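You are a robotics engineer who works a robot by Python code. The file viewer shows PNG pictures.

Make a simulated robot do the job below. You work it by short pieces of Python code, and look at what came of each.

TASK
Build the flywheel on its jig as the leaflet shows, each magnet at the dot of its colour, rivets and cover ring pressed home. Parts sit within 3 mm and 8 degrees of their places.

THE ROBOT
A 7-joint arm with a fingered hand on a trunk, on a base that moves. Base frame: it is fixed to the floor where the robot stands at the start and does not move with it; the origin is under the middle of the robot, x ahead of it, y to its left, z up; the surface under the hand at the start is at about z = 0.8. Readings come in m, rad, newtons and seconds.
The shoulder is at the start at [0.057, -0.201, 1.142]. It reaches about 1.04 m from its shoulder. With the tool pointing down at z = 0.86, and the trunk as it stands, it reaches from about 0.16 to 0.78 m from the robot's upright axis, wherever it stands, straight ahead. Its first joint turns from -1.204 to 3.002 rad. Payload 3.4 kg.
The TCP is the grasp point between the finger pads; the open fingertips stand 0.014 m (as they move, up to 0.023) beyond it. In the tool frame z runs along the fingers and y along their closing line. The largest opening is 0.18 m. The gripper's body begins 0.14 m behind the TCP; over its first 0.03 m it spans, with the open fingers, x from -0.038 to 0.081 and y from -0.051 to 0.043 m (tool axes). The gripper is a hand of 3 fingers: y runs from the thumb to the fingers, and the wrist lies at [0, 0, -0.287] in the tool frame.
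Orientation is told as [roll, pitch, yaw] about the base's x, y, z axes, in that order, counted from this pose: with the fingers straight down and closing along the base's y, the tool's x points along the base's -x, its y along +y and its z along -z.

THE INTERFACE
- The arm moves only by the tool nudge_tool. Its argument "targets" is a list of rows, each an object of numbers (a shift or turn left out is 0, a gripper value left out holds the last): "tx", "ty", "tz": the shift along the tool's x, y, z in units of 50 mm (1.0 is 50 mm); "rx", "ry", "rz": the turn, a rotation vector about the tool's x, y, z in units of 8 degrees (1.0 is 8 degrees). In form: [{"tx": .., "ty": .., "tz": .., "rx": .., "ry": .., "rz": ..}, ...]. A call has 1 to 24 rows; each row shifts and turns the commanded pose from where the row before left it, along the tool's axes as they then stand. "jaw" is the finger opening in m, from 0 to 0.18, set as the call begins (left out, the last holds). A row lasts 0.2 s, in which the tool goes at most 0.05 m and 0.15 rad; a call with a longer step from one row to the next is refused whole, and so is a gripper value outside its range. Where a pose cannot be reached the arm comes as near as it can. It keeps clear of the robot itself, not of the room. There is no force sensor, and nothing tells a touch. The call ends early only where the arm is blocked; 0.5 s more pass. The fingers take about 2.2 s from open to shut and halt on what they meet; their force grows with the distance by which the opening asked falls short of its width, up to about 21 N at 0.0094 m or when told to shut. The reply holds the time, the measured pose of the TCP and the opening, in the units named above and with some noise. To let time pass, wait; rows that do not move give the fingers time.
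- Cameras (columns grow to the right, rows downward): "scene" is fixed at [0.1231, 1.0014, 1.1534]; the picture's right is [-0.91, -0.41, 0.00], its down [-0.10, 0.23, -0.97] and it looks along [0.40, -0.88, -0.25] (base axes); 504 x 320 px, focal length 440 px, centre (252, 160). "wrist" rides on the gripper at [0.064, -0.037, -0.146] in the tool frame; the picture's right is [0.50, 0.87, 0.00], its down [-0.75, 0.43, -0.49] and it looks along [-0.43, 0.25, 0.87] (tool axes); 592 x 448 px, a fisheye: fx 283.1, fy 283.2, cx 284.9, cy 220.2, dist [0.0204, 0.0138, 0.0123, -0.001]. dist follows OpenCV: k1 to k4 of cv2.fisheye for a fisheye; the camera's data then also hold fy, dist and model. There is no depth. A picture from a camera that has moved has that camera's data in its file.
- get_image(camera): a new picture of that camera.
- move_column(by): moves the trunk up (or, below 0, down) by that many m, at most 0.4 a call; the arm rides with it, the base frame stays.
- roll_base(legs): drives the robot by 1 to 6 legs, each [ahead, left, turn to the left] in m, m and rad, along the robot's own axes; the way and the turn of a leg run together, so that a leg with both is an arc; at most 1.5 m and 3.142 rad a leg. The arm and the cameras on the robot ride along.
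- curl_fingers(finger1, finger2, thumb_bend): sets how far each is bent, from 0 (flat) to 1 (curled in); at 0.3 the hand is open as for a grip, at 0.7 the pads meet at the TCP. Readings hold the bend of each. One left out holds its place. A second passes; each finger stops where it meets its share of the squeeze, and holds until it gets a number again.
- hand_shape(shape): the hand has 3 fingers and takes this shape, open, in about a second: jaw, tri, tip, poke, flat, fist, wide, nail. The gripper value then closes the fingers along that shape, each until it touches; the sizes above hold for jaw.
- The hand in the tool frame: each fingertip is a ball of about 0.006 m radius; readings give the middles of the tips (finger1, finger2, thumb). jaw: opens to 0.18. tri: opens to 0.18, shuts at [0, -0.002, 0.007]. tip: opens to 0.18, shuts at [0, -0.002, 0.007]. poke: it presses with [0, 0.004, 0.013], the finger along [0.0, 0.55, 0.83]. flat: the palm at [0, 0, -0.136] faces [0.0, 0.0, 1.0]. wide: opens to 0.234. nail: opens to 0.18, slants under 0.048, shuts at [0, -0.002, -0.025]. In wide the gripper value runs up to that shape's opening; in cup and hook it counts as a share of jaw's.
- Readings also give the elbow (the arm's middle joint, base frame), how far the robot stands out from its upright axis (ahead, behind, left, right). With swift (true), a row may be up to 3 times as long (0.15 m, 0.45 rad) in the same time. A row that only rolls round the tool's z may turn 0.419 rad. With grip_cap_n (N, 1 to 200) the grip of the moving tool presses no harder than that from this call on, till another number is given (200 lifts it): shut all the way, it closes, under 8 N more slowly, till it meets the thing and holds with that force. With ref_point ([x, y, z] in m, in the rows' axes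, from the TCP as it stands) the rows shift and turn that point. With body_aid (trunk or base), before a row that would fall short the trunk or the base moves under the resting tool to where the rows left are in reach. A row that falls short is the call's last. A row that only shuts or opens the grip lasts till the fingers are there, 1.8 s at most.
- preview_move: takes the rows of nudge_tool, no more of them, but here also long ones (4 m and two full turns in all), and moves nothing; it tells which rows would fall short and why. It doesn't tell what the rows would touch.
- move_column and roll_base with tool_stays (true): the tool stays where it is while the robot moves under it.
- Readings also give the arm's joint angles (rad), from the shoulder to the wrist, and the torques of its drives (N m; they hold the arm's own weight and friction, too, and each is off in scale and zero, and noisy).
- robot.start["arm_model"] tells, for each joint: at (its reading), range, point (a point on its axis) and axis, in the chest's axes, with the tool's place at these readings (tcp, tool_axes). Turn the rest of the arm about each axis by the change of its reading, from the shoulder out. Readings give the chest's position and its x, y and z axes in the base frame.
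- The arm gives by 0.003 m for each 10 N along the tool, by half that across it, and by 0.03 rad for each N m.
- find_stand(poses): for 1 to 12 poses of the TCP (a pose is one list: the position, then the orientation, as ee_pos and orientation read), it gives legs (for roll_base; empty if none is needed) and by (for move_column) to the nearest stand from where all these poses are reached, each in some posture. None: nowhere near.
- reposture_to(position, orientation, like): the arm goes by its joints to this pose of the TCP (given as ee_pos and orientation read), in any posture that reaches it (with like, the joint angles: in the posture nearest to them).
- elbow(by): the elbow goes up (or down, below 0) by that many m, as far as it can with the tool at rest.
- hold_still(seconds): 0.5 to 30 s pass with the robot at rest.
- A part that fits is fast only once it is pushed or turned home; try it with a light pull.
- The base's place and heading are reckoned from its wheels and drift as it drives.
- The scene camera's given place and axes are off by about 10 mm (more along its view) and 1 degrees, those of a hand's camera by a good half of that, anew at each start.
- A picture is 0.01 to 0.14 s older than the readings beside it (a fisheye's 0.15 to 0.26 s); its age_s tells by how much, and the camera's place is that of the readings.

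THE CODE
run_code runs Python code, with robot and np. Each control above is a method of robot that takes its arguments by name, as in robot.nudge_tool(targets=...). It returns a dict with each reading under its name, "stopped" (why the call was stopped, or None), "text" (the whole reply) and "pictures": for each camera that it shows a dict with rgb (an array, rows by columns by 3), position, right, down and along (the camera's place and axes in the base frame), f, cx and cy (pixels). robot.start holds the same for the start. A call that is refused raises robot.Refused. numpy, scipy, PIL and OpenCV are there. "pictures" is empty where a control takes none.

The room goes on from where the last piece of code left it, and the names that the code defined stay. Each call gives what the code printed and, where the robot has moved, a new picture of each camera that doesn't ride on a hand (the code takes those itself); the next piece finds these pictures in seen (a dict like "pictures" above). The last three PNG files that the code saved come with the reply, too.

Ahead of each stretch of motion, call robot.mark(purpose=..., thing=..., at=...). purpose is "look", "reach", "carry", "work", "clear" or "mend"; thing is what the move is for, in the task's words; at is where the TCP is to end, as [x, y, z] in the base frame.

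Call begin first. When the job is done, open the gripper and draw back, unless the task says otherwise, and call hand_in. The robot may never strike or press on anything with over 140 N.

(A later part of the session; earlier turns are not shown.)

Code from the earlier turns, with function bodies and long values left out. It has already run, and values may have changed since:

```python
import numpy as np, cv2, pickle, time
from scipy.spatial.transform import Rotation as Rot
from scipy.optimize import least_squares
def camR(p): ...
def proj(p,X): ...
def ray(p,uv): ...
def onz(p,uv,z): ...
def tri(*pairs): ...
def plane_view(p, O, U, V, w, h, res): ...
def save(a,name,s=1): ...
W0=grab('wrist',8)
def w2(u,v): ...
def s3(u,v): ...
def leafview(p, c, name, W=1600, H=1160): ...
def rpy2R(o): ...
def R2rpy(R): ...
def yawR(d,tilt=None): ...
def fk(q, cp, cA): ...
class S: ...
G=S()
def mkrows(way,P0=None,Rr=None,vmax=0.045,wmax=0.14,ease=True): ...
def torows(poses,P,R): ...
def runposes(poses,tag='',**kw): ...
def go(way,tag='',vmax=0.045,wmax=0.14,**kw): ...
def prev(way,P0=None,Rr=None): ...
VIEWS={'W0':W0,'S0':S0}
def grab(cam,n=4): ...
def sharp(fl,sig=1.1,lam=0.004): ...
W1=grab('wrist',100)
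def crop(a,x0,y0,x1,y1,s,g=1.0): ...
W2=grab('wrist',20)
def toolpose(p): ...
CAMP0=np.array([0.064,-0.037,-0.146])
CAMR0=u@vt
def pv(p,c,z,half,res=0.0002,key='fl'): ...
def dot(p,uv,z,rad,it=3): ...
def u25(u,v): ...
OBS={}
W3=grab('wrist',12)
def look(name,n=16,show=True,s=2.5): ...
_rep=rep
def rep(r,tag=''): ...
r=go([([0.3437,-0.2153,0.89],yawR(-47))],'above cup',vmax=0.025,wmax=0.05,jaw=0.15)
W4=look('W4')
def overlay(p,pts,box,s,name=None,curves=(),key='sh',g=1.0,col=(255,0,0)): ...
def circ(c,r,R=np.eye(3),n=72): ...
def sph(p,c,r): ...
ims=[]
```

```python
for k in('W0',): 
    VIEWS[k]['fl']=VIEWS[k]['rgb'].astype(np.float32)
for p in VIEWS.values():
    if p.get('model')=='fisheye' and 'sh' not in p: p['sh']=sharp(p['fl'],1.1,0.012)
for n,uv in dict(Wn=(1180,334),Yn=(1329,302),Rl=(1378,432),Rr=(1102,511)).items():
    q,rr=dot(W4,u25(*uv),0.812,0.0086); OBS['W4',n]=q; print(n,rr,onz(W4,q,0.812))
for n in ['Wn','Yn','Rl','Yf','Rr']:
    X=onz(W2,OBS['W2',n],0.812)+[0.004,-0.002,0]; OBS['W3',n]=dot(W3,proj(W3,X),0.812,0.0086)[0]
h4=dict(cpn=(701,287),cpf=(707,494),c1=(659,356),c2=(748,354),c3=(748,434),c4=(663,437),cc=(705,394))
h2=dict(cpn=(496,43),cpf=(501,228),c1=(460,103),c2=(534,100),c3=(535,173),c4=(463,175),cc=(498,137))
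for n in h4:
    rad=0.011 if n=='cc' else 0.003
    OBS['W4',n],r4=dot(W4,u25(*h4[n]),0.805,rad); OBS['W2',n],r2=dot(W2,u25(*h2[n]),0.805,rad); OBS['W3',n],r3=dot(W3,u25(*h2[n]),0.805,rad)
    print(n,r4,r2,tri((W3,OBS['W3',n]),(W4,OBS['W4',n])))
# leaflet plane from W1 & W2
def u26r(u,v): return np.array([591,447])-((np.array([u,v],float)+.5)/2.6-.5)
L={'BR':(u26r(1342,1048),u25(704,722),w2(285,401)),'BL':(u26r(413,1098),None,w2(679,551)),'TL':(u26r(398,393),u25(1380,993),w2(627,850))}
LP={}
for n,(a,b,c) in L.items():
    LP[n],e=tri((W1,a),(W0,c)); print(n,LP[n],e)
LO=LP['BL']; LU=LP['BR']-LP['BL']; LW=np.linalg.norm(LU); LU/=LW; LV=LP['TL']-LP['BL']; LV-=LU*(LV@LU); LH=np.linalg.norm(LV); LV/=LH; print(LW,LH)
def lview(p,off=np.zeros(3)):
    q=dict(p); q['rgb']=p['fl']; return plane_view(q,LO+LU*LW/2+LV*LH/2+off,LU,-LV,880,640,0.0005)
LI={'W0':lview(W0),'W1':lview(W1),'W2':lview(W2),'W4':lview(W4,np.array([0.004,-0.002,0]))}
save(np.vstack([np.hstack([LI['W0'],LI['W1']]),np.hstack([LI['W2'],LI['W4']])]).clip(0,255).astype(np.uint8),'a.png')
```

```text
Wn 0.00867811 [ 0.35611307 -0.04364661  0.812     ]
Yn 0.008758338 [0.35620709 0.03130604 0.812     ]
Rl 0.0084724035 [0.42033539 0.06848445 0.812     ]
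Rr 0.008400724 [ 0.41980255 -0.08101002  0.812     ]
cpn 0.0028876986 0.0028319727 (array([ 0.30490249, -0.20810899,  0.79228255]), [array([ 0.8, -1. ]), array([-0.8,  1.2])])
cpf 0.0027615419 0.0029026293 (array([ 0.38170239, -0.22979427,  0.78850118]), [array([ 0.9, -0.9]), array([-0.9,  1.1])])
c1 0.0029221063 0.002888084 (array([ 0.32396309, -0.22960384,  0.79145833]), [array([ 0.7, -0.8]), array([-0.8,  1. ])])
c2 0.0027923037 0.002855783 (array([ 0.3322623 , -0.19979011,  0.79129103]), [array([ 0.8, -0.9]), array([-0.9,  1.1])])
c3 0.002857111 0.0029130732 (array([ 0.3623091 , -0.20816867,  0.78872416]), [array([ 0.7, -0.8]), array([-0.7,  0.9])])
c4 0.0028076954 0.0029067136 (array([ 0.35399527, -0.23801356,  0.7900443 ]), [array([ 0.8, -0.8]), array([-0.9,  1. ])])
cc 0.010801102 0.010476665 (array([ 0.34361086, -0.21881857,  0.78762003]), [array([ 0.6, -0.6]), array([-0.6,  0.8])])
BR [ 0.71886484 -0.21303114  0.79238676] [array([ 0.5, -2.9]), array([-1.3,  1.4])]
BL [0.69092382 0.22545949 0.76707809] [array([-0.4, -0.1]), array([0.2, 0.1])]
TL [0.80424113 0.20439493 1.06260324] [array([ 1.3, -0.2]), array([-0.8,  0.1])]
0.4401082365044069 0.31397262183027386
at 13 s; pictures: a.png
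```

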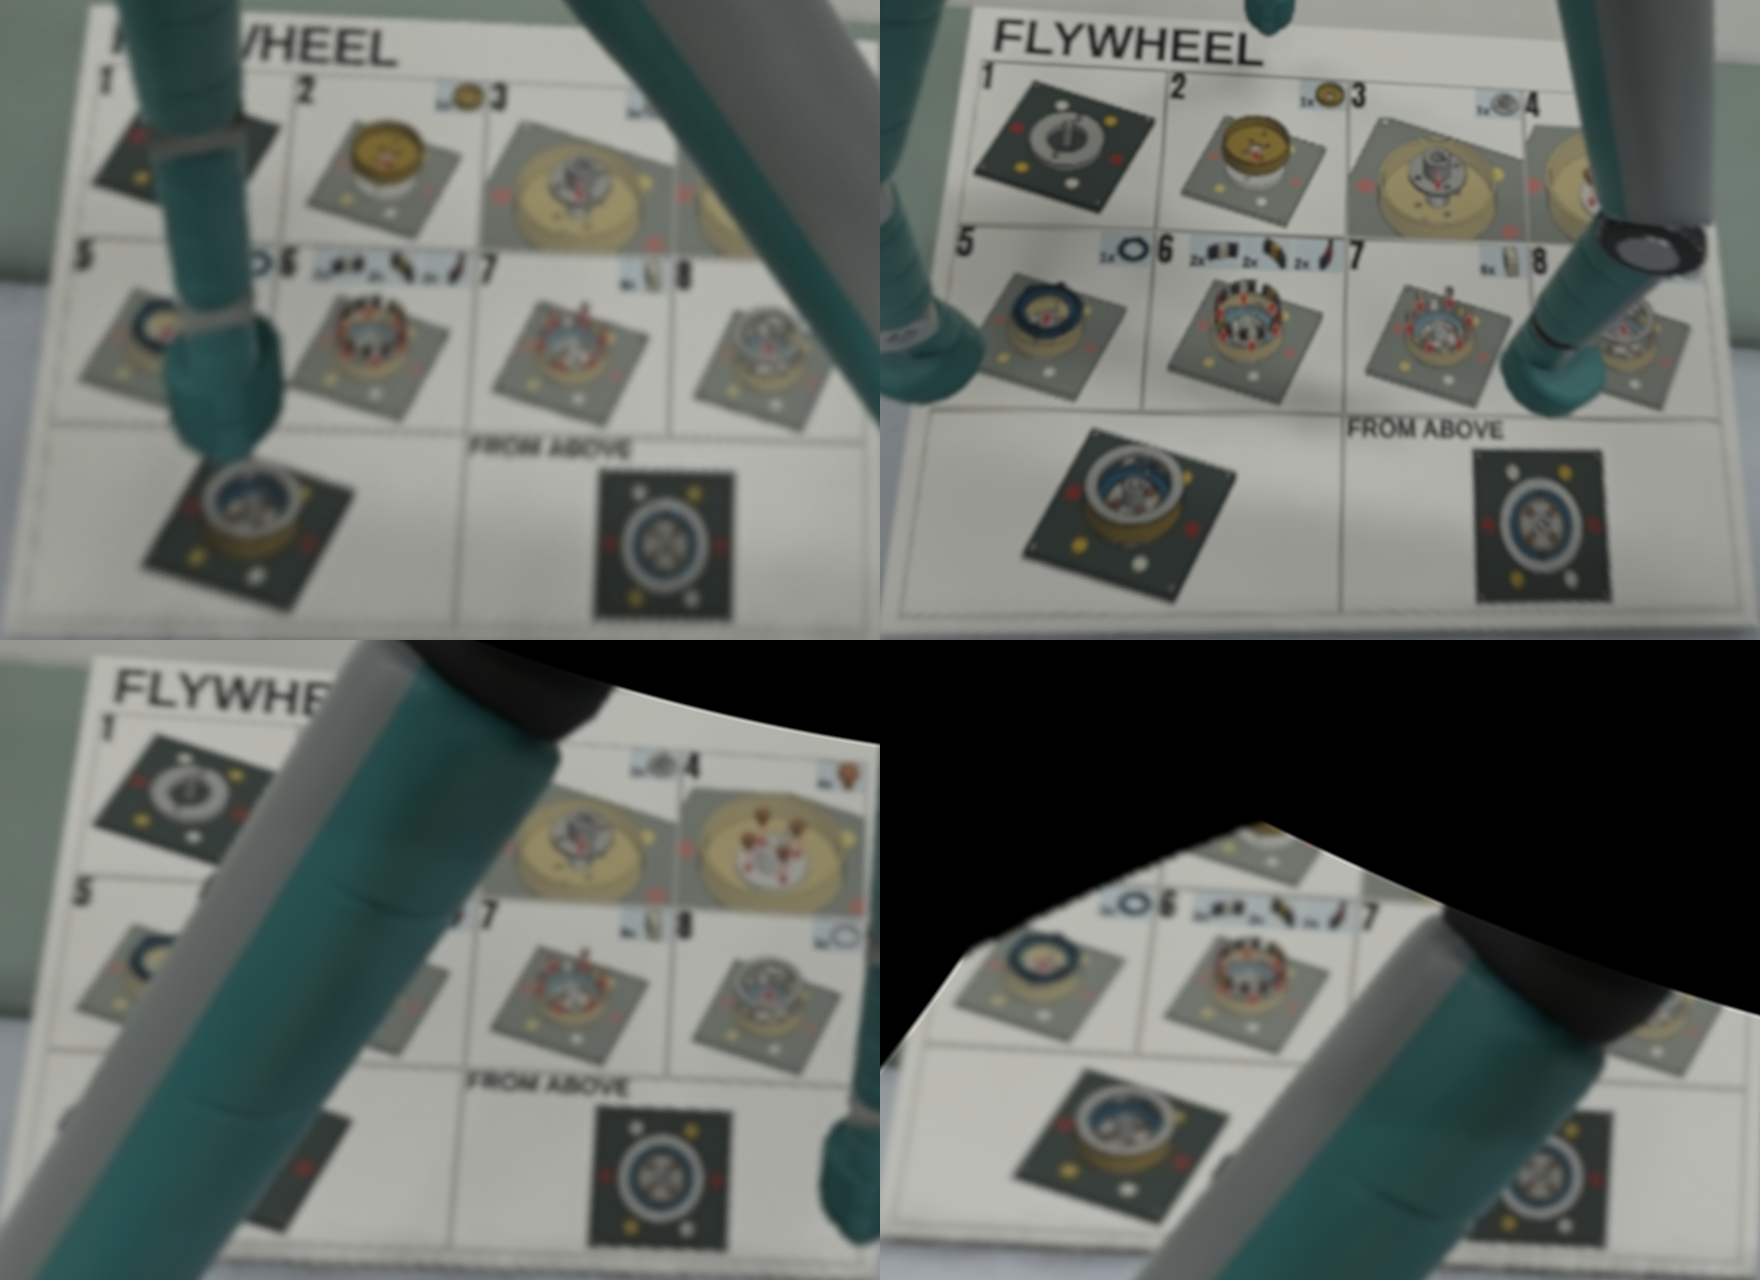

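```python
LO=np.array([0.672,0.205,0.80]); LU=np.array([0.087,-0.996,0]); LV=np.array([0.498,0.0436,0.866]); LW=0.41; LH=0.30
def lpatch(p,X,half=24,res=0.0006):
    jj,ii=np.meshgrid(np.arange(-half,half+1),np.arange(-half,half+1))
    Y=X+jj[...,None]*res*LU-ii[...,None]*res*LV
    uv=proj(p,Y).astype(np.float32); return cv2.GaussianBlur(cv2.remap(p['fl'],uv[...,0],uv[...,1],cv2.INTER_CUBIC),(0,0),1.5)
def subpk(m):
    i,j=np.unravel_index(np.argmax(m),m.shape)
    if min(i,j)==0 or i==m.shape[0]-1 or j==m.shape[1]-1: return None
    di=0.5*(m[i-1,j]-m[i+1,j])/(m[i-1,j]-2*m[i,j]+m[i+1,j]); dj=0.5*(m[i,j-1]-m[i,j+1])/(m[i,j-1]-2*m[i,j]+m[i,j+1])
    return i+di,j+dj,m[i,j]
LN=np.cross(LU,LV)
def onleaf(p,uv):
    d=ray(p,uv); return p['position']+d*((LO-p['position'])@LN)/(d@LN)
feats=[(515,560),(780,555),(1045,590),(515,795),(780,800),(1050,800),(650,1000),(1150,1005),(640,415),(470,420),(1000,920),(830,715),(660,470),(660,705),(935,705)]
for i,f in enumerate(feats):
    uv=u26r(*f); X=onleaf(W1,uv); T=lpatch(W1,X,30); OBS['W1',f'L{i}']=uv; s=''
    for k in('W0','W2','W3','W4'):
        p=VIEWS[k]; I=lpatch(p,X,60); m=cv2.matchTemplate(I,T,cv2.TM_CCOEFF_NORMED); pk=subpk(m)
        if pk and pk[2]>0.9:
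            Y=X+(pk[1]-30)*0.0006*LU-(pk[0]-30)*0.0006*LV; OBS[k,f'L{i}']=proj(p,Y); s+=f' {k}:{np.round((np.array(pk[:2])-30)*.6,1)} {pk[2]:.2f}'
    print(i,s)
```

```text
0  W2:[5.4 1.1] 0.98 W3:[2.7 4.8] 0.98
1  W0:[5.5 3.2] 0.99
2  W0:[6.  5.7] 0.96 W2:[7.4 5.6] 0.96 W3:[4.6 8.6] 0.96
3  W4:[6.1 4.7] 0.94
4  W0:[7.7 2.7] 0.96 W4:[7.2 6. ] 0.97
5  W0:[8.1 5.4] 0.96 W2:[9.1 5. ] 0.97 W3:[6.1 8.1] 0.97
6  W0:[9.3 1.5] 0.95 W4:[7.2 4.3] 0.96
7  W0:[10.8  6.4] 0.96 W2:[11.1  5.4] 0.96 W3:[7.9 8.1] 0.96
8  W0:[4.5 2. ] 0.92
9  W2:[4.2 1.1] 0.94 W3:[1.5 4.9] 0.93
10  W0:[9.4 5. ] 0.95 W2:[9.7 4.2] 0.96 W3:[6.6 7.2] 0.96
11  W0:[7.  3.2] 0.97 W4:[6.8 6.4] 0.98
12  W0:[4.6 2.2] 0.93
13  W0:[6.7 2. ] 0.96
14  W0:[6.9 4.3] 0.98
at 13 s; pictures: none, as the robot has not moved
```

```python
DOTANG=dict(Yf=-30,Wf=30,Rl=90,Yn=150,Wn=210,Rr=270)
BASE={0:np.array([-0.003,0,0]),1:np.array([-0.0864,0.1502,0])}
def camof(p,P,Rt,mp,mr):
    q=dict(p); Rc=Rt@CAMR0@Rot.from_rotvec(mr).as_matrix(); q['position']=P+Rt@(CAMP0+mp); q['right'],q['down'],q['along']=Rc.T; return q
def bundle(views,extra=None,verbose=True,sp=0.0008,sr=0.0015):
    obs=[(k,n,uv) for (k,n),uv in OBS.items() if k in views]
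    from collections import Counter
    cnt=Counter(n for k,n,uv in obs); names=[n for n in cnt if cnt[n]>1 and n not in DOTANG]
    obs=[o for o in obs if o[1] in names or o[1] in DOTANG]
    stands=sorted({VIEWS[k]['stand'] for k in views})[1:]
    X0=[]
    for n in names:
        o=[(VIEWS[k],uv) for k,m,uv in obs if m==n]
        X0.append(onleaf(*o[0]) if n[0]=='L' else onz(*o[0],0.81))
    tp={k:toolpose(VIEWS[k]) for k in views}
    x0=np.concatenate([np.zeros(6),[0.419,-0.003,0.812,0,0.075],np.zeros(3*len(stands)),np.zeros(6*len(views)),np.ravel(X0)])
    def unpack(x):
        i=11; sd={0:np.zeros(3)}
        for s in stands: sd[s]=x[i:i+3]; i+=3
        dv={}
        for k in views: dv[k]=x[i:i+6]; i+=6
        pts=dict(zip(names,x[i:].reshape(-1,3)))
        for n,a in DOTANG.items(): t=np.radians(a)+x[9]; pts[n]=np.array([x[6]+x[10]*np.cos(t),x[7]+x[10]*np.sin(t),x[8]])
        cams={}
        for k in views:
            P,Rt=tp[k]; s=sd[VIEWS[k]['stand']]; Rz=Rot.from_rotvec([0,0,s[2]]).as_matrix(); c=np.array([0.42,0,0])
            P=Rz@(P+dv[k][:3]-c)+c+[s[0],s[1],0]; Rt=Rz@Rot.from_rotvec(dv[k][3:]).as_matrix()@Rt
            cams[k]=camof(VIEWS[k],P,Rt,x[:3],x[3:6])
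        return sd,dv,pts,cams
    byv={k:[(n,uv) for kk,n,uv in obs if kk==k] for k in views}
    def res(x):
        sd,dv,pts,cams=unpack(x); out=[]
        for k in views:
            if byv[k]: out.append(((proj(cams[k],np.array([pts[n] for n,uv in byv[k]]))-np.array([uv for n,uv in byv[k]]))/np.array([[0.25 if n[0]=='L' else 0.15] for n,uv in byv[k]])).ravel())
        for k in views: out+= [dv[k][:3]/sp,dv[k][3:]/sr]
        out+=[x[:3]/0.004,x[3:6]/0.008]
        if extra: out.append(extra(x,pts))
        return np.concatenate(out)
    s=least_squares(res,x0,loss='soft_l1',f_scale=2,x_scale=0.001)
    x=s.x; sd,dv,pts,cams=unpack(x); cov=np.linalg.pinv(s.jac.T@s.jac); sg=np.sqrt(np.diag(cov))
    if verbose:
        print('cost',s.cost,len(s.fun)-len(x)); print('mount mm',np.round(x[:3]*1e3,2),'+-',np.round(sg[:3]*1e3,2),'deg',np.round(np.degrees(x[3:6]),2),'+-',np.round(np.degrees(sg[3:6]),2))
        print('jig',np.round(x[6:11],4),np.round(sg[6:11],4)); print('stands',{k:np.round(v*1e3,1) for k,v in sd.items()})
        for k in views: print(k,np.round(dv[k][:3]*1e3,1),np.round(np.degrees(dv[k][3:]),2),'rms',np.round(np.sqrt(np.mean([(proj(cams[k],pts[n])-uv)**2 for n,uv in byv[k]])),2) if byv[k] else None)
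    return x,sd,dv,pts,cams
# lateral symmetry of finger 2
def midline(p,v0,v1):
    out=[]
    for v in range(v0,v1):
        a=p['fl'][v,262:316]; g=(a[:,1]-a[:,0])/(a.sum(1)+1); g=np.clip((g-np.median(g[[0,1,-1,-2]]))/(np.median(g[22:30])-np.median(g[[0,1,-1,-2]])),0,1)
        lum=a[:,0]; bgl=lum[:3].mean(); bgr=lum[-3:].mean(); fg=lum[20:34].mean()
        l=np.interp(0,(( (bgl+fg)/2-lum[:22])),np.arange(22)); rr_=np.interp(0,((bgr+fg)/2-lum[::-1][:22]),np.arange(22))
        out.append((262+(l+53-rr_)/2,v,53-rr_-l))
    return np.array(out)
ml=midline(W1,304,446); print(np.round(ml[::8],2))
x,sd,dv,pts,cams=bundle(['W0','W1','W2','W3','W4'])
for n in h4: print(n,np.round(pts[n],4))
```

```text
[[288.05 304.    22.03]
 [288.03 312.    28.4 ]
 [288.12 320.    29.2 ]
 [288.17 328.    27.23]
 [288.36 336.    18.48]
 [288.28 344.    19.46]
 [288.26 352.    20.34]
 [288.37 360.    21.22]
 [288.38 368.    22.12]
 [288.4  376.    22.74]
 [288.43 384.    25.43]
 [288.28 392.    26.58]
 [288.47 400.    28.61]
 [288.53 408.    29.81]
 [288.62 416.    31.48]
 [288.73 424.    33.38]
 [288.89 432.    34.77]
 [288.91 440.    36.47]]
cost 20.759823373918746 94
mount mm [ 1.96 -0.52 -4.48] +- [1.36 1.76 2.59] deg [-0.77 -0.49 -0.08] +- [0.11 0.12 0.15]
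jig [ 0.4245 -0.0013  0.8073  0.0017  0.0768] [0.0015 0.0017 0.0037 0.0031 0.0004]
stands {0: array([0., 0., 0.]), 1: array([-2.9,  1.3,  1. ])}
W0 [-0.   0.3  0.3] [-0.02 -0.    0.09] rms 0.04
W1 [ 0.  -0.4 -0.4] [ 0.01  0.01 -0.03] rms 0.03
W2 [0.  0.1 0.2] [ 0.03 -0.14 -0.03] rms 0.07
W3 [-0.4  0.9 -0.3] [ 0.02  0.08 -0.02] rms 0.07
W4 [ 0.4 -0.9  0.2] [-0.04  0.    0.  ] rms 0.11
cpn [ 0.3029 -0.209   0.7963]
cpf [ 0.3794 -0.2307  0.7951]
c1 [ 0.322  -0.2305  0.7964]
c2 [ 0.3302 -0.2007  0.7963]
c3 [ 0.3602 -0.2091  0.7947]
c4 [ 0.3518 -0.2388  0.7963]
cc [ 0.3416 -0.2197  0.7928]
at 13 s; pictures: none, as the robot has not moved
```

```python
MLP=ml[2:-2:10,:2]
_id=dict(W1,position=np.zeros(3),right=np.array([1.,0,0]),down=np.array([0,1.,0]),along=np.array([0,0,1.]))
def cam_in_tool(mp,mr): return camof(W1,np.zeros(3),np.eye(3),mp,mr)
def ex_fing(x,pts):
    c=cam_in_tool(x[:3],x[3:6]); d=ray(c,MLP)
    # finger 2 lies at radius about 0.096 (tip) .. 0.05 (base)
    u=np.array([-0.866,0.5,0]); nrm=np.array([0.5,0.866,0])
    rad=np.interp(MLP[:,1],[304,340,390,446],[0.092,0.097,0.088,0.066])
    t=(rad-c['position']@u)/(d@u); X=c['position']+d*t[:,None]
    return (X@nrm)/0.0005
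x,sd,dv,pts,cams=bundle(['W0','W1','W2','W3','W4'],ex_fing)
print(np.round(ex_fing(x,pts),2))
G.mp,G.mr=x[:3].copy(),x[3:6].copy()
def cal(p,pose=None):
    P,Rt=toolpose(p) if pose is None else pose
    return camof(p,P,Rt,G.mp,G.mr)
c=cal(W4); zc=np.mean([pts[n][2] for n in('cpn','cpf','c1','c2','c3','c4')])
H={n:onz(c,OBS['W4',n],zc) for n in h4}
cc=np.mean([H[n] for n in('cpn','cpf','c1','c2','c3','c4')],0); d=H['cpf']-H['cpn']
print(zc,cc,np.degrees(np.arctan2(d[1],d[0])),np.linalg.norm(d),[np.linalg.norm(H[n]-cc) for n in H])
overlay(c,[cc],(190,70,380,250),6,'a.png',curves=[circ(cc+[0,0,0.028],0.0575),circ(cc+[0,0,0.028],0.0535),circ(cc+[0,0,0.002],0.0535)],g=1.4)
```

```text
cost 21.42359426035212 108
mount mm [ 1.33 -1.74 -3.91] +- [1.15 0.72 2.32] deg [-0.75 -0.48 -0.04] +- [0.11 0.11 0.13]
jig [ 0.4248 -0.0022  0.8064  0.001   0.0769] [0.0014 0.0009 0.0032 0.0026 0.0004]
stands {0: array([0., 0., 0.]), 1: array([-2.5,  1.3,  1. ])}
W0 [-0.3  0.3  0.5] [-0.02  0.    0.1 ] rms 0.04
W1 [-0.  -0.5 -0.4] [ 0.01  0.01 -0.03] rms 0.03
W2 [0.3 0.2 0.2] [ 0.03 -0.14 -0.04] rms 0.07
W3 [-0.5  0.9 -0.3] [ 0.01  0.08 -0.02] rms 0.07
W4 [ 0.5 -0.9  0.1] [-0.05  0.    0.  ] rms 0.11
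[-0.46 -0.39 -0.29  0.12 -0.04  0.02  0.    0.07  0.1   0.17  0.12  0.18
  0.28  0.28]
0.7947660666028148 [ 0.34277144 -0.22113006  0.79476607] -15.789737829264809 0.07903080507080196 [np.float64(0.03959185705048537), np.float64(0.03943905329912764), np.float64(0.021807317873741773), np.float64(0.02194787569916513), np.float64(0.021619388419495244), np.float64(0.021998326588484506), np.float64(0.0001253186667317703)]
at 13 s; pictures: a.png
```

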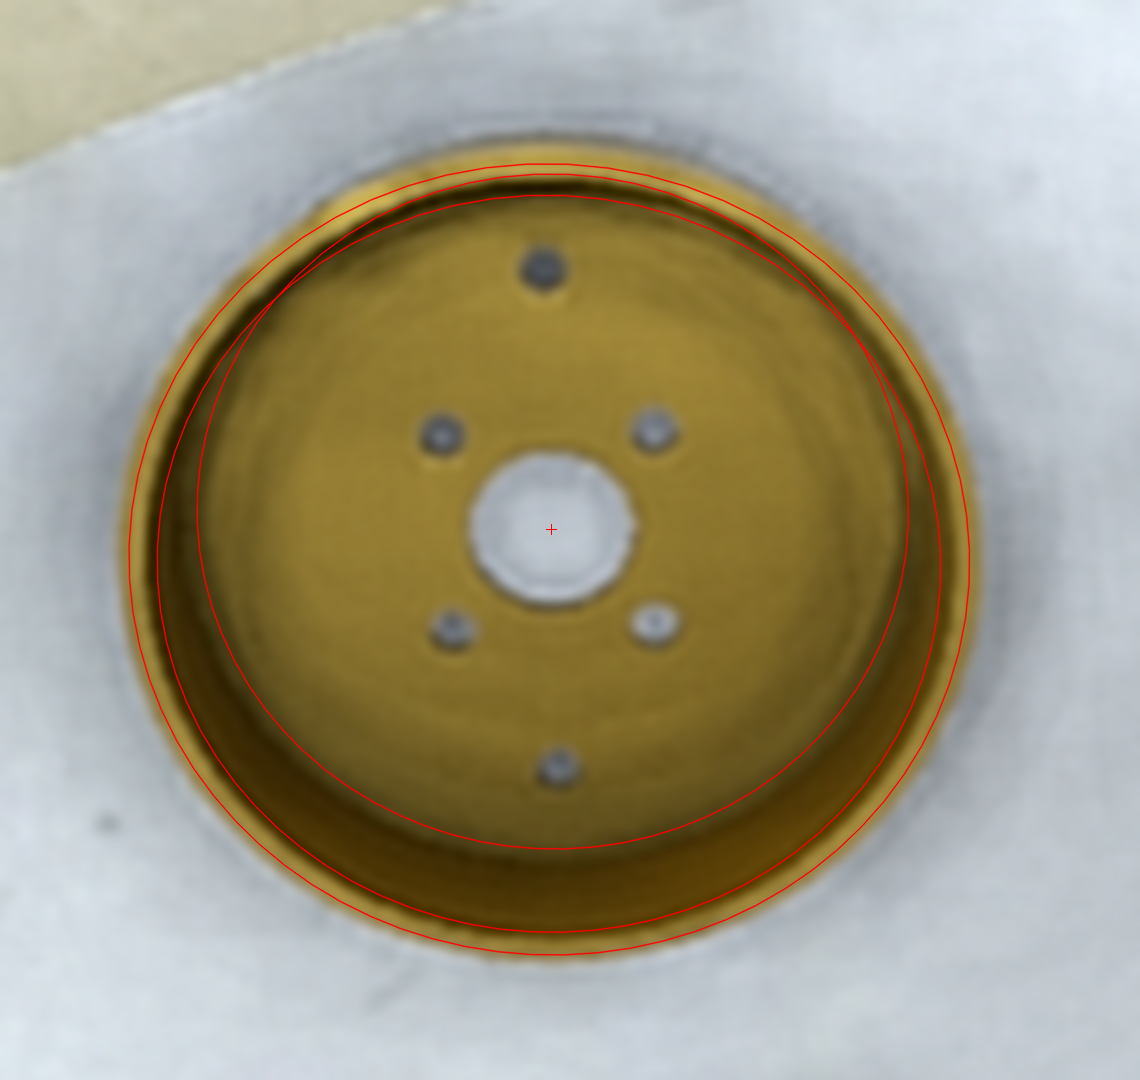

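```python
G.cupP=np.array([0.3440,-0.2220,0.820])
robot.mark(purpose='reach',thing='flywheel cup',at=G.cupP.tolist())
r=go([(G.cupP+[0,0,0.03],None,0.02),(G.cupP,None,0.012)],'down')
W5=look('W5',8,False)
r=go([(G.P,None)],'close',jaw=0.0)
W6=look('W6',12)
```

```text
down t=15.1 pos=[ 0.3432 -0.2218  0.8203] err_mm=[-0.8  0.2  0.3] rpy=[ -0.1  -0.2 -47. ] rerr=[-0.21 -0.11 -0.04] w=0.1482 stop=None
   q [2.37, 1.44, -2.34, 2.382, 1.536, -1.442, 0.164] tips [[0.07, 0.0408, 0.0062], [-0.0708, 0.0409, 0.0077], [-0.0002, -0.0819, 0.0069]] bend [0.37, 0.37, 0.37]
W5 cam-tool [ 0.3439 -0.2233  0.8201] minus cmd [-0.05 -1.31  0.09] [-0.31 -0.14 -0.04]
close t=17.3 pos=[ 0.3428 -0.2221  0.8202] err_mm=[-1.2 -0.1  0.2] rpy=[ -0.1  -0.2 -47. ] rerr=[-0.21 -0.11 -0.04] w=0.1062 stop=None
   q [2.37, 1.442, -2.34, 2.382, 1.536, -1.442, 0.164] tips [[0.0538, 0.0312, 0.0072], [-0.0534, 0.0303, 0.0075], [0.0002, -0.0585, 0.007]] bend [0.45, 0.46, 0.48]
W6 cam-tool [ 0.3435 -0.2236  0.82  ] minus cmd [-0.46 -1.58  0.03] [-0.29 -0.18 -0.05]
at 17 s; pictures: scene, W6.png
```

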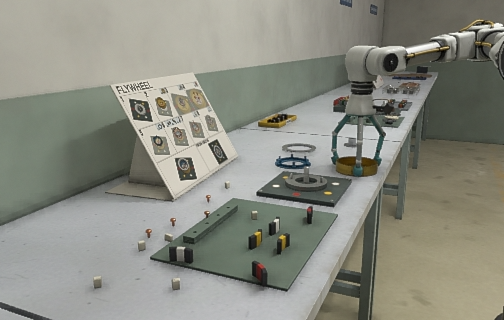

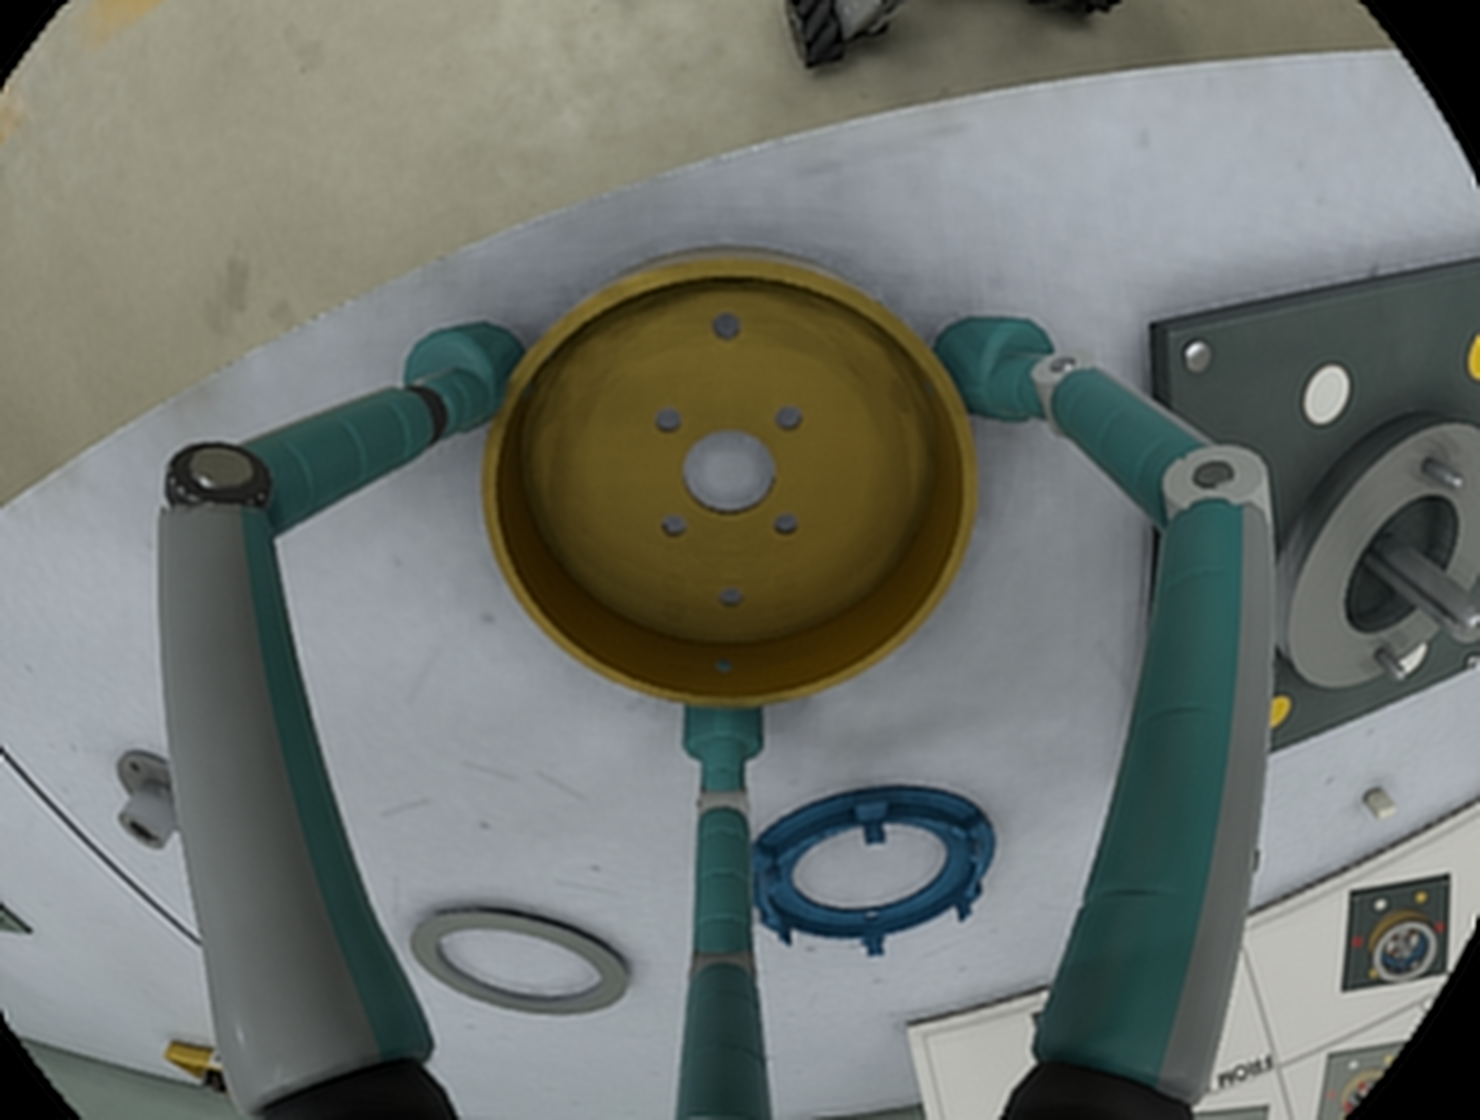

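```python
robot.mark(purpose='carry',thing='flywheel cup',at=[0.427,-0.0035,0.845])
J=np.array([0.4273,-0.0035])
r=go([(G.cupP+[0,0,0.03],None,0.015),([0.355,-0.19,0.892],yawR(-44),0.03),([J[0],J[1]-0.03,0.895],yawR(-32),0.035),([J[0],J[1],0.892],yawR(-31.2),0.016)],'over jig')
W7=look('W7',16)
```

```text
over jig t=20.0 pos=[ 0.4268 -0.0033  0.8935] err_mm=[-0.5  0.2  1.5] rpy=[  0.1   0.1 -31.5] rerr=[ 0.11  0.07 -0.26] w=0.106 stop=None
   q [2.175, 0.794, -1.993, 2.199, 1.799, -1.326, 0.284] tips [[0.0538, 0.0312, 0.0072], [-0.0534, 0.0303, 0.0075], [0.0002, -0.0585, 0.007]] bend [0.45, 0.46, 0.48]
W7 cam-tool [ 0.427  -0.0038  0.892 ] minus cmd [-0.34 -0.34  0.03] [ 0.1  -0.02 -0.23]
at 20 s; pictures: scene, W7.png
```

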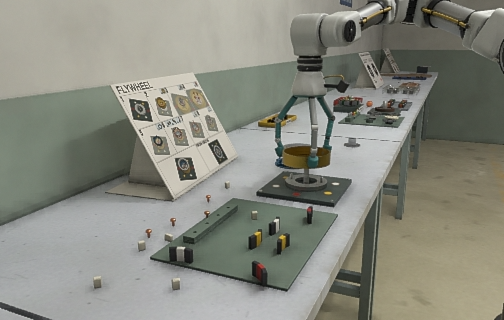

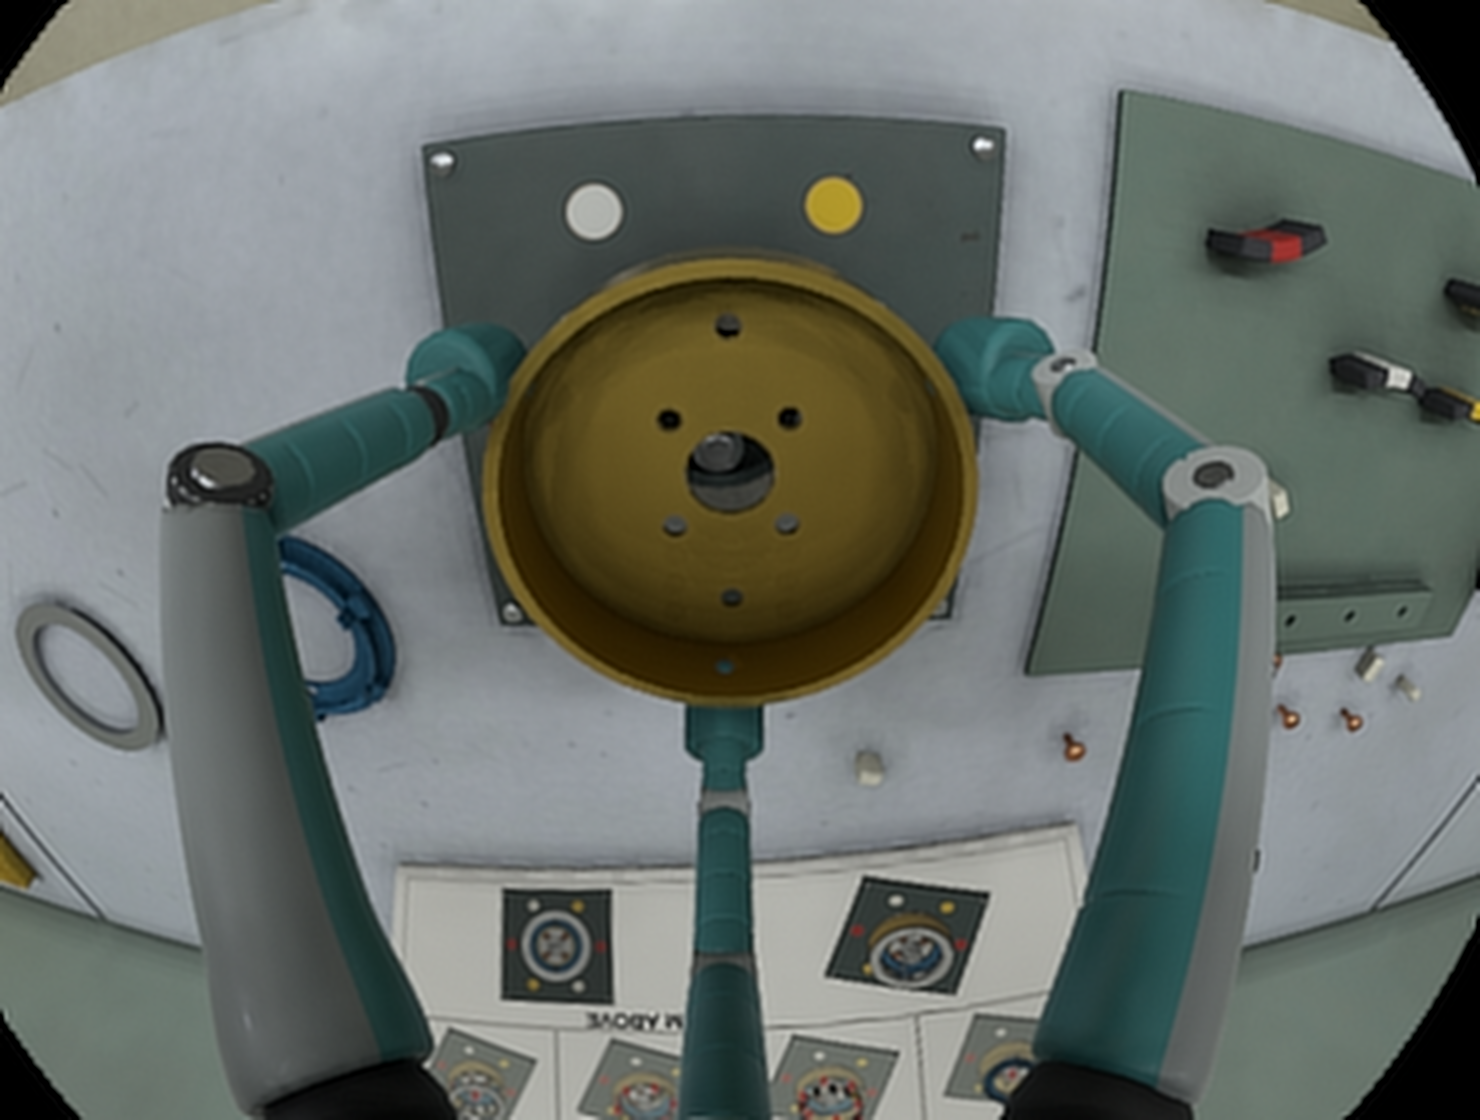

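```python
def roomcam(p,s=None):
    """calibrated camera of a view in the room frame, from the stand's drift"""
    s=G.sd[p['stand']] if s is None else s; P,Rt=toolpose(p); Rz=Rot.from_rotvec([0,0,s[2]]).as_matrix(); c=np.array([0.42,0,0])
    return camof(p,Rz@(P-c)+c+[s[0],s[1],0],Rz@Rt,G.mp,G.mr)
G.sd=sd; G.pts=pts; G.cams=cams
def notfinger(c,uv,r=8):
    u,v=int(round(uv[0])),int(round(uv[1]))
    if u<r+1 or v<r+1 or u>590-r or v>446-r: return False
    a=c['fl'][v-r:v+r+1,u-r:u+r+1]; teal=((a[...,1]-a[...,0])>0.22*a[...,1]+4)&(a[...,2]>a[...,0]+10)
    return teal.mean()<0.01
def auto_leaf(k,thr=0.93):
    c=roomcam(VIEWS[k]); c1=G.cams['W1']; n=0
    for i in range(len(feats)):
        nm=f'L{i}'
        if nm not in G.pts: continue
        X=G.pts[nm]; uv=proj(c,X)
        if not(12<uv[0]<580 and 12<uv[1]<436): continue
        m=cv2.matchTemplate(lpatch(c,X,44),lpatch(c1,X,30),cv2.TM_CCOEFF_NORMED); pk=subpk(m)
        if pk and pk[2]>thr:
            OBS[k,nm]=proj(c,X+(pk[1]-14)*0.0006*LU-(pk[0]-14)*0.0006*LV); n+=1
    return n
def auto_dots(k,names=None):
    c=roomcam(VIEWS[k]); out=[]
    for nm in (names or DOTANG):
        X=G.pts[nm]; uv=proj(c,X)
        if not(10<uv[0]<582 and 10<uv[1]<438): continue
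        try: q,rr=dot(c,uv,X[2],0.0088)
        except Exception: continue
        if not np.isfinite(q).all(): continue
        im,_=pv(c,onz(c,q,X[2]),X[2],0.004,0.001); col=im.reshape(-1,3).mean(0)
        ok={'W':col.min()>130,'Y':col[0]>1.7*col[2] and col[1]>1.5*col[2],'R':col[0]>1.8*col[1]}[nm[0]]
        im,Y=pv(c,onz(c,q,X[2]),X[2],0.0135,0.0005); d=np.linalg.norm(Y[...,:2]-onz(c,q,X[2])[:2],axis=-1); ring=im[(d>0.0112)&(d<0.013)]
        clean=np.abs(ring-np.median(ring,0)).max(1); 
        if ok and abs(rr-0.0088)<0.0005 and np.percentile(clean,96)<32: OBS[k,nm]=q; out.append(nm)
    return out
print(auto_leaf('W7'),auto_dots('W7'),auto_leaf('W5'),auto_dots('W5'),auto_leaf('W6'),auto_dots('W6'))
c5=roomcam(W5); HN=('cpn','cpf','c1','c2','c3','c4')
for n in HN: OBS['W5',n]=dot(c5,proj(c5,pts[n]),pts[n][2],0.003)[0]
ALL=['W0','W1','W2','W3','W4','W5','W7']
x,sd,dv,pts,cams=bundle(ALL,ex_fing); G.sd=sd; G.pts=pts; G.cams=cams; G.mp,G.mr=x[:3].copy(),x[3:6].copy(); G.jig=x[6:11].copy()
for n in HN: print(n,np.round(pts[n],4))
jc=G.jig[:3]
def jigcurves():
    jc=G.jig[:3]; out=[circ(jc+[0,0,0.014],0.0525),circ(jc+[0,0,0.014],0.027),circ(jc,0.0525),circ(jc+[0,0,0.05],0.006)]
    for s in(-1,1): out.append(np.array([jc+[s*0.0395,0,0.014],jc+[s*0.0395,0,0.026]]))
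    out.append(np.array([jc,jc+[0,0,0.05]])); return out
a=overlay(cams['W2'],[],(360,30,490,160),6,curves=jigcurves(),g=1.3); b=overlay(cams['W0'],[],(281,70,371,160),130*6/90,curves=jigcurves(),g=1.3)
save(np.hstack([a,b[:780]]),'a.png')
overlay(cams['W5'],[],(482,150,592,290),7,'b.png',curves=jigcurves(),g=1.3);
```

```text
2 ['Yn', 'Wn'] 1 ['Wn'] 1 ['Wn']
cost 43.04470341520543 132
mount mm [ 0.98 -1.71 -4.  ] +- [1.04 0.68 2.04] deg [-0.73 -0.44 -0.06] +- [0.1  0.1  0.11]
jig [ 0.4249 -0.0022  0.8065  0.0017  0.0769] [0.0014 0.0008 0.0025 0.0023 0.0003]
stands {0: array([0., 0., 0.]), 1: array([-2.9,  2. ,  1.1])}
W0 [-0.2  0.2  0.6] [-0.02 -0.01  0.09] rms 0.05
W1 [-0.1 -0.4 -0.4] [ 0.02  0.01 -0.03] rms 0.04
W2 [0.3 0.2 0. ] [ 0.04 -0.18 -0.03] rms 0.07
W3 [-0.1  0.3 -0.5] [ 0.02  0.04 -0.03] rms 0.09
W4 [ 0.8 -1.6 -0.1] [-0.04 -0.09  0.  ] rms 0.15
W5 [-1.   0.3  2.3] [-0.01  0.04  0.01] rms 0.14
W7 [ 0.3  0.6 -1. ] [-0.04  0.11  0.02] rms 0.14
cpn [ 0.3032 -0.2102  0.7951]
cpf [ 0.3798 -0.2319  0.794 ]
c1 [ 0.3222 -0.2316  0.7952]
c2 [ 0.3306 -0.2018  0.7953]
c3 [ 0.3604 -0.2102  0.7947]
c4 [ 0.3522 -0.2401  0.7944]
at 20 s; pictures: a.png, b.png
```

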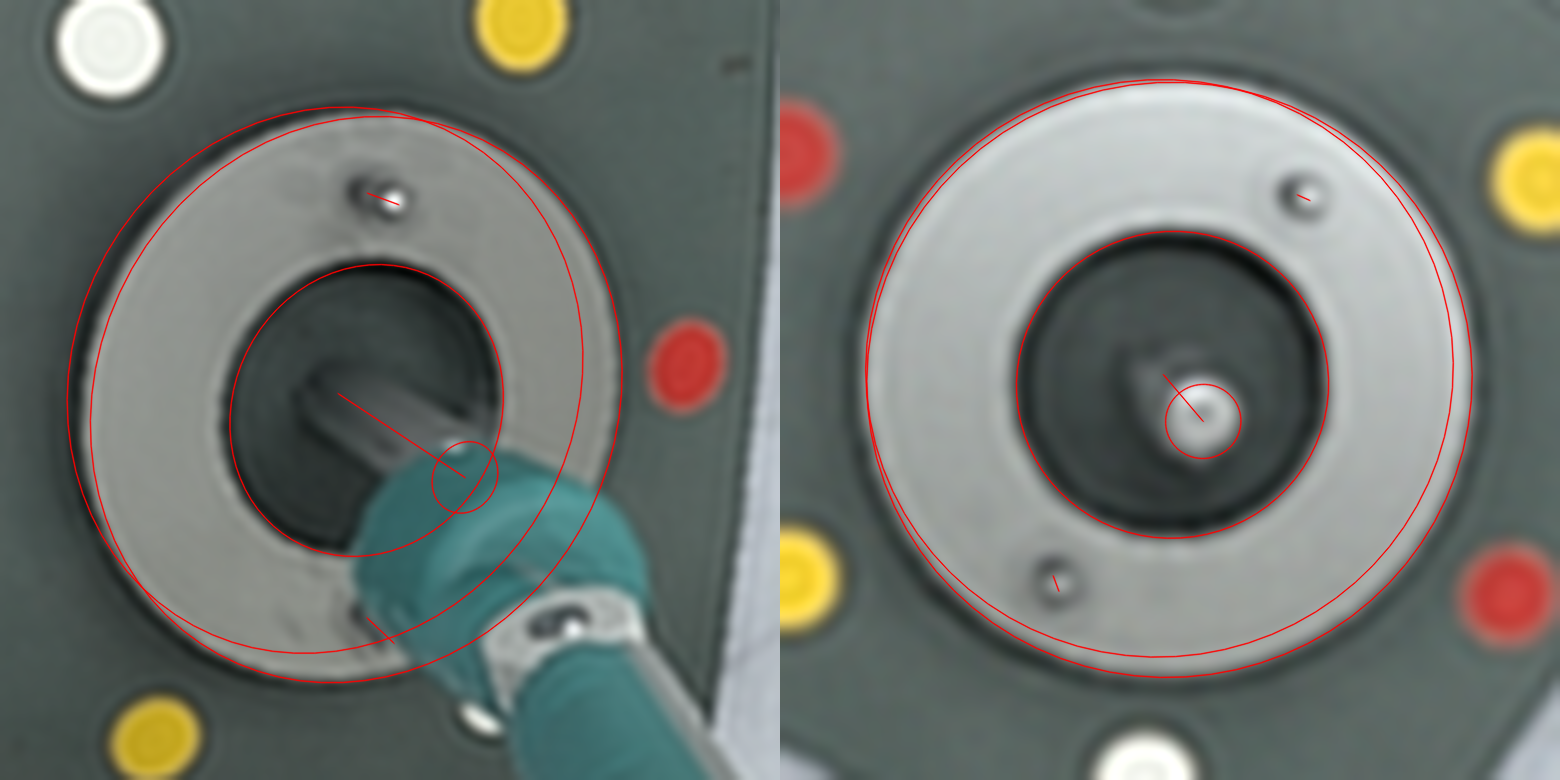

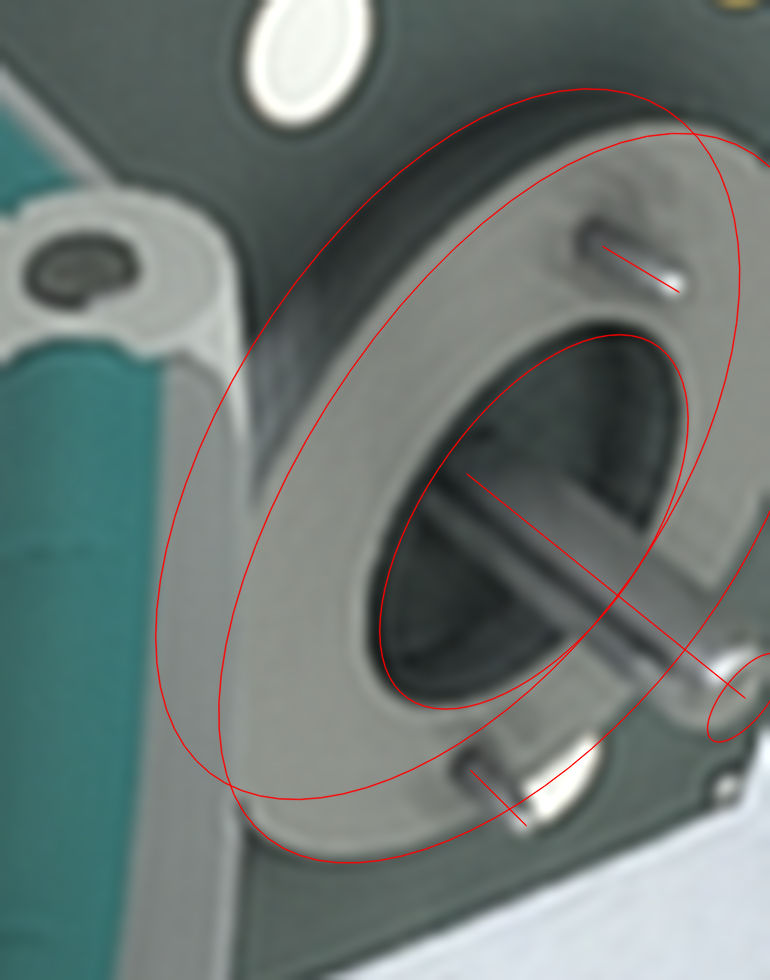

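```python
cpts=np.array([pts[n] for n in HN]); cc=cpts.mean(0); print([round(float(np.linalg.norm(q-cc)),5) for q in cpts])
RP,RR=0.0398,0.0219
CUPM=np.array([[-RP,0,0],[RP,0,0]]+[[RR*np.cos(a),RR*np.sin(a),0] for a in np.radians([225,135,45,-45])])
def fitpose(c,M,uv,X0,yaw0,tilt=True,st=0.02,z=None):
    def f(v):
        R=Rot.from_rotvec([v[4],v[5],0]).as_matrix()@Rot.from_rotvec([0,0,v[3]]).as_matrix()
        return np.concatenate([(proj(c,v[:3]+M@R.T)-uv).ravel()/0.15,v[4:]/st,[] if z is None else [(v[2]-z[0])/z[1]]])
    s=least_squares(f,np.r_[X0,np.radians(yaw0),0,0],x_scale=0.001)
    return s.x[:3],np.degrees(s.x[3]),np.degrees(s.x[4:]),np.round(np.sqrt(np.mean(s.fun[:2*len(M)]**2))*0.15,2)
c7=cams['W7']; h7=dict(cpn=(728,324),cpf=(732,597),c1=(669,419),c2=(790,418),c3=(787,523),c4=(675,524))
uv=np.array([dot(c7,u25(*h7[n]),0.867,0.003)[0] for n in HN])
print(fitpose(c7,CUPM,uv,[0.425,0,0.867],0), G.jig)
c6=roomcam(W6); uv6=np.array([dot(c6,u25(*h7[n]),0.795,0.003)[0] for n in HN]); print(np.round(uv6-uv,2))
f6=fitpose(c6,CUPM,uv6,[0.34,-0.22,0.795],-16); print(f6)
ct=cam_in_tool(G.mp,G.mr)
for c,f in((c7,fitpose(c7,CUPM,uv,[0.425,0,0.867],0)),(c6,f6)):
    print('cup in tool',ct['position']+camR(ct)@camR(c).T@(f[0]-c['position']))
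save(crop(W7['sh'],255,115,330,255,8,1.8),'a.png')
```

```text
[0.03968, 0.03996, 0.02193, 0.022, 0.02185, 0.02192]
(array([4.25595642e-01, 6.87042890e-04, 8.67373573e-01]), np.float64(-0.08871533805643803), array([ 0.14758999, -1.08936091]), np.float64(0.26)) [ 0.42494929 -0.00220253  0.80645544  0.00167881  0.07693403]
[[-0.48  0.11]
 [-0.42 -1.51]
 [-0.43 -0.52]
 [-0.21 -0.41]
 [-0.36  0.23]
 [-0.23 -0.36]]
(array([ 0.34234024, -0.22041613,  0.79665711]), np.float64(-15.706482982148518), array([ 0.99426735, -0.04132041]), np.float64(0.07))
cup in tool [-9.40888204e-05  2.30959463e-03  2.36349995e-02]
cup in tool [6.74638565e-05 1.91854967e-03 2.33702827e-02]
at 20 s; pictures: a.png
```

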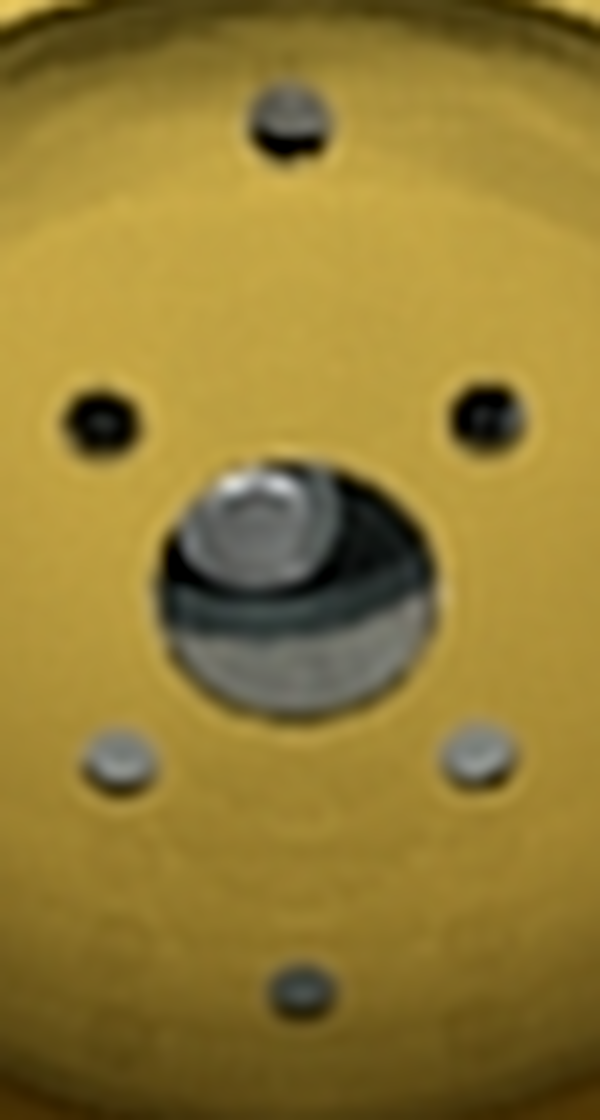

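```python
T=G.P+[-0.00065,-0.0029,0]
r=go([(T+[0,0,-0.006],yawR(-31.05),0.008),(T+[0,0,-0.033],None,0.009)],'over pins')
W8=look('W8',16,False)
def upd(k,verbose=False):
    print(k,auto_leaf(k),auto_dots(k)); 
    if k not in ALL: ALL.append(k)
    x,sd,dv,pts,cams=bundle(ALL,ex_fing,verbose); G.sd=sd; G.pts=pts; G.cams=cams; G.mp,G.mr=x[:3].copy(),x[3:6].copy(); G.jig=x[6:11].copy(); G.dv=dv
    print('jig',np.round(G.jig,4),'dv',np.round(dv[k][:3]*1e3,1),'mount',np.round(G.mp*1e3,1)); return cams[k]
c8=upd('W8')
uv=np.array([dot(c8,u25(*h7[n]),0.834,0.003)[0] for n in HN]); f=fitpose(c8,CUPM,uv,[0.425,0,0.834],0); print(f, (G.jig[:3]-f[0])*1e3)
jc=G.jig[:3]
a=overlay(c8,[jc+[s*RP,0,0.024] for s in(-1,1)],(255,110,330,255),8,g=1.8); b=crop(W8['sh'],255,110,330,255,8,1.8)
save(np.hstack([a,b]),'a.png')
```

```text
over pins t=21.3 pos=[ 0.4251 -0.0062  0.8619] err_mm=[-1.6  0.2  2.9] rpy=[  0.   -0.1 -31.1] rerr=[-0.03 -0.05 -0.  ] w=0.106 stop=None
   q [2.168, 0.792, -2.049, 2.217, 1.747, -1.276, 0.293] tips [[0.0538, 0.0312, 0.0072], [-0.0534, 0.0303, 0.0075], [0.0002, -0.0585, 0.007]] bend [0.45, 0.46, 0.48]
W8 cam-tool [ 0.4267 -0.0053  0.8597] minus cmd [0.1  1.11 0.67] [ 0.05  0.03 -0.01]
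W8 2 ['Yf', 'Yn', 'Wn']
jig [ 0.424  -0.0024  0.8087  0.0023  0.0768] dv [ 0.5  0.  -1.2] mount [ 0.5 -1.7 -5.3]
(array([ 0.42529082, -0.00143773,  0.83662158]), np.float64(0.05086629127048004), array([-0.01267722, -0.32814258]), np.float64(0.11)) [ -1.26671866  -0.98263523 -27.96298328]
at 21 s; pictures: scene, a.png
```

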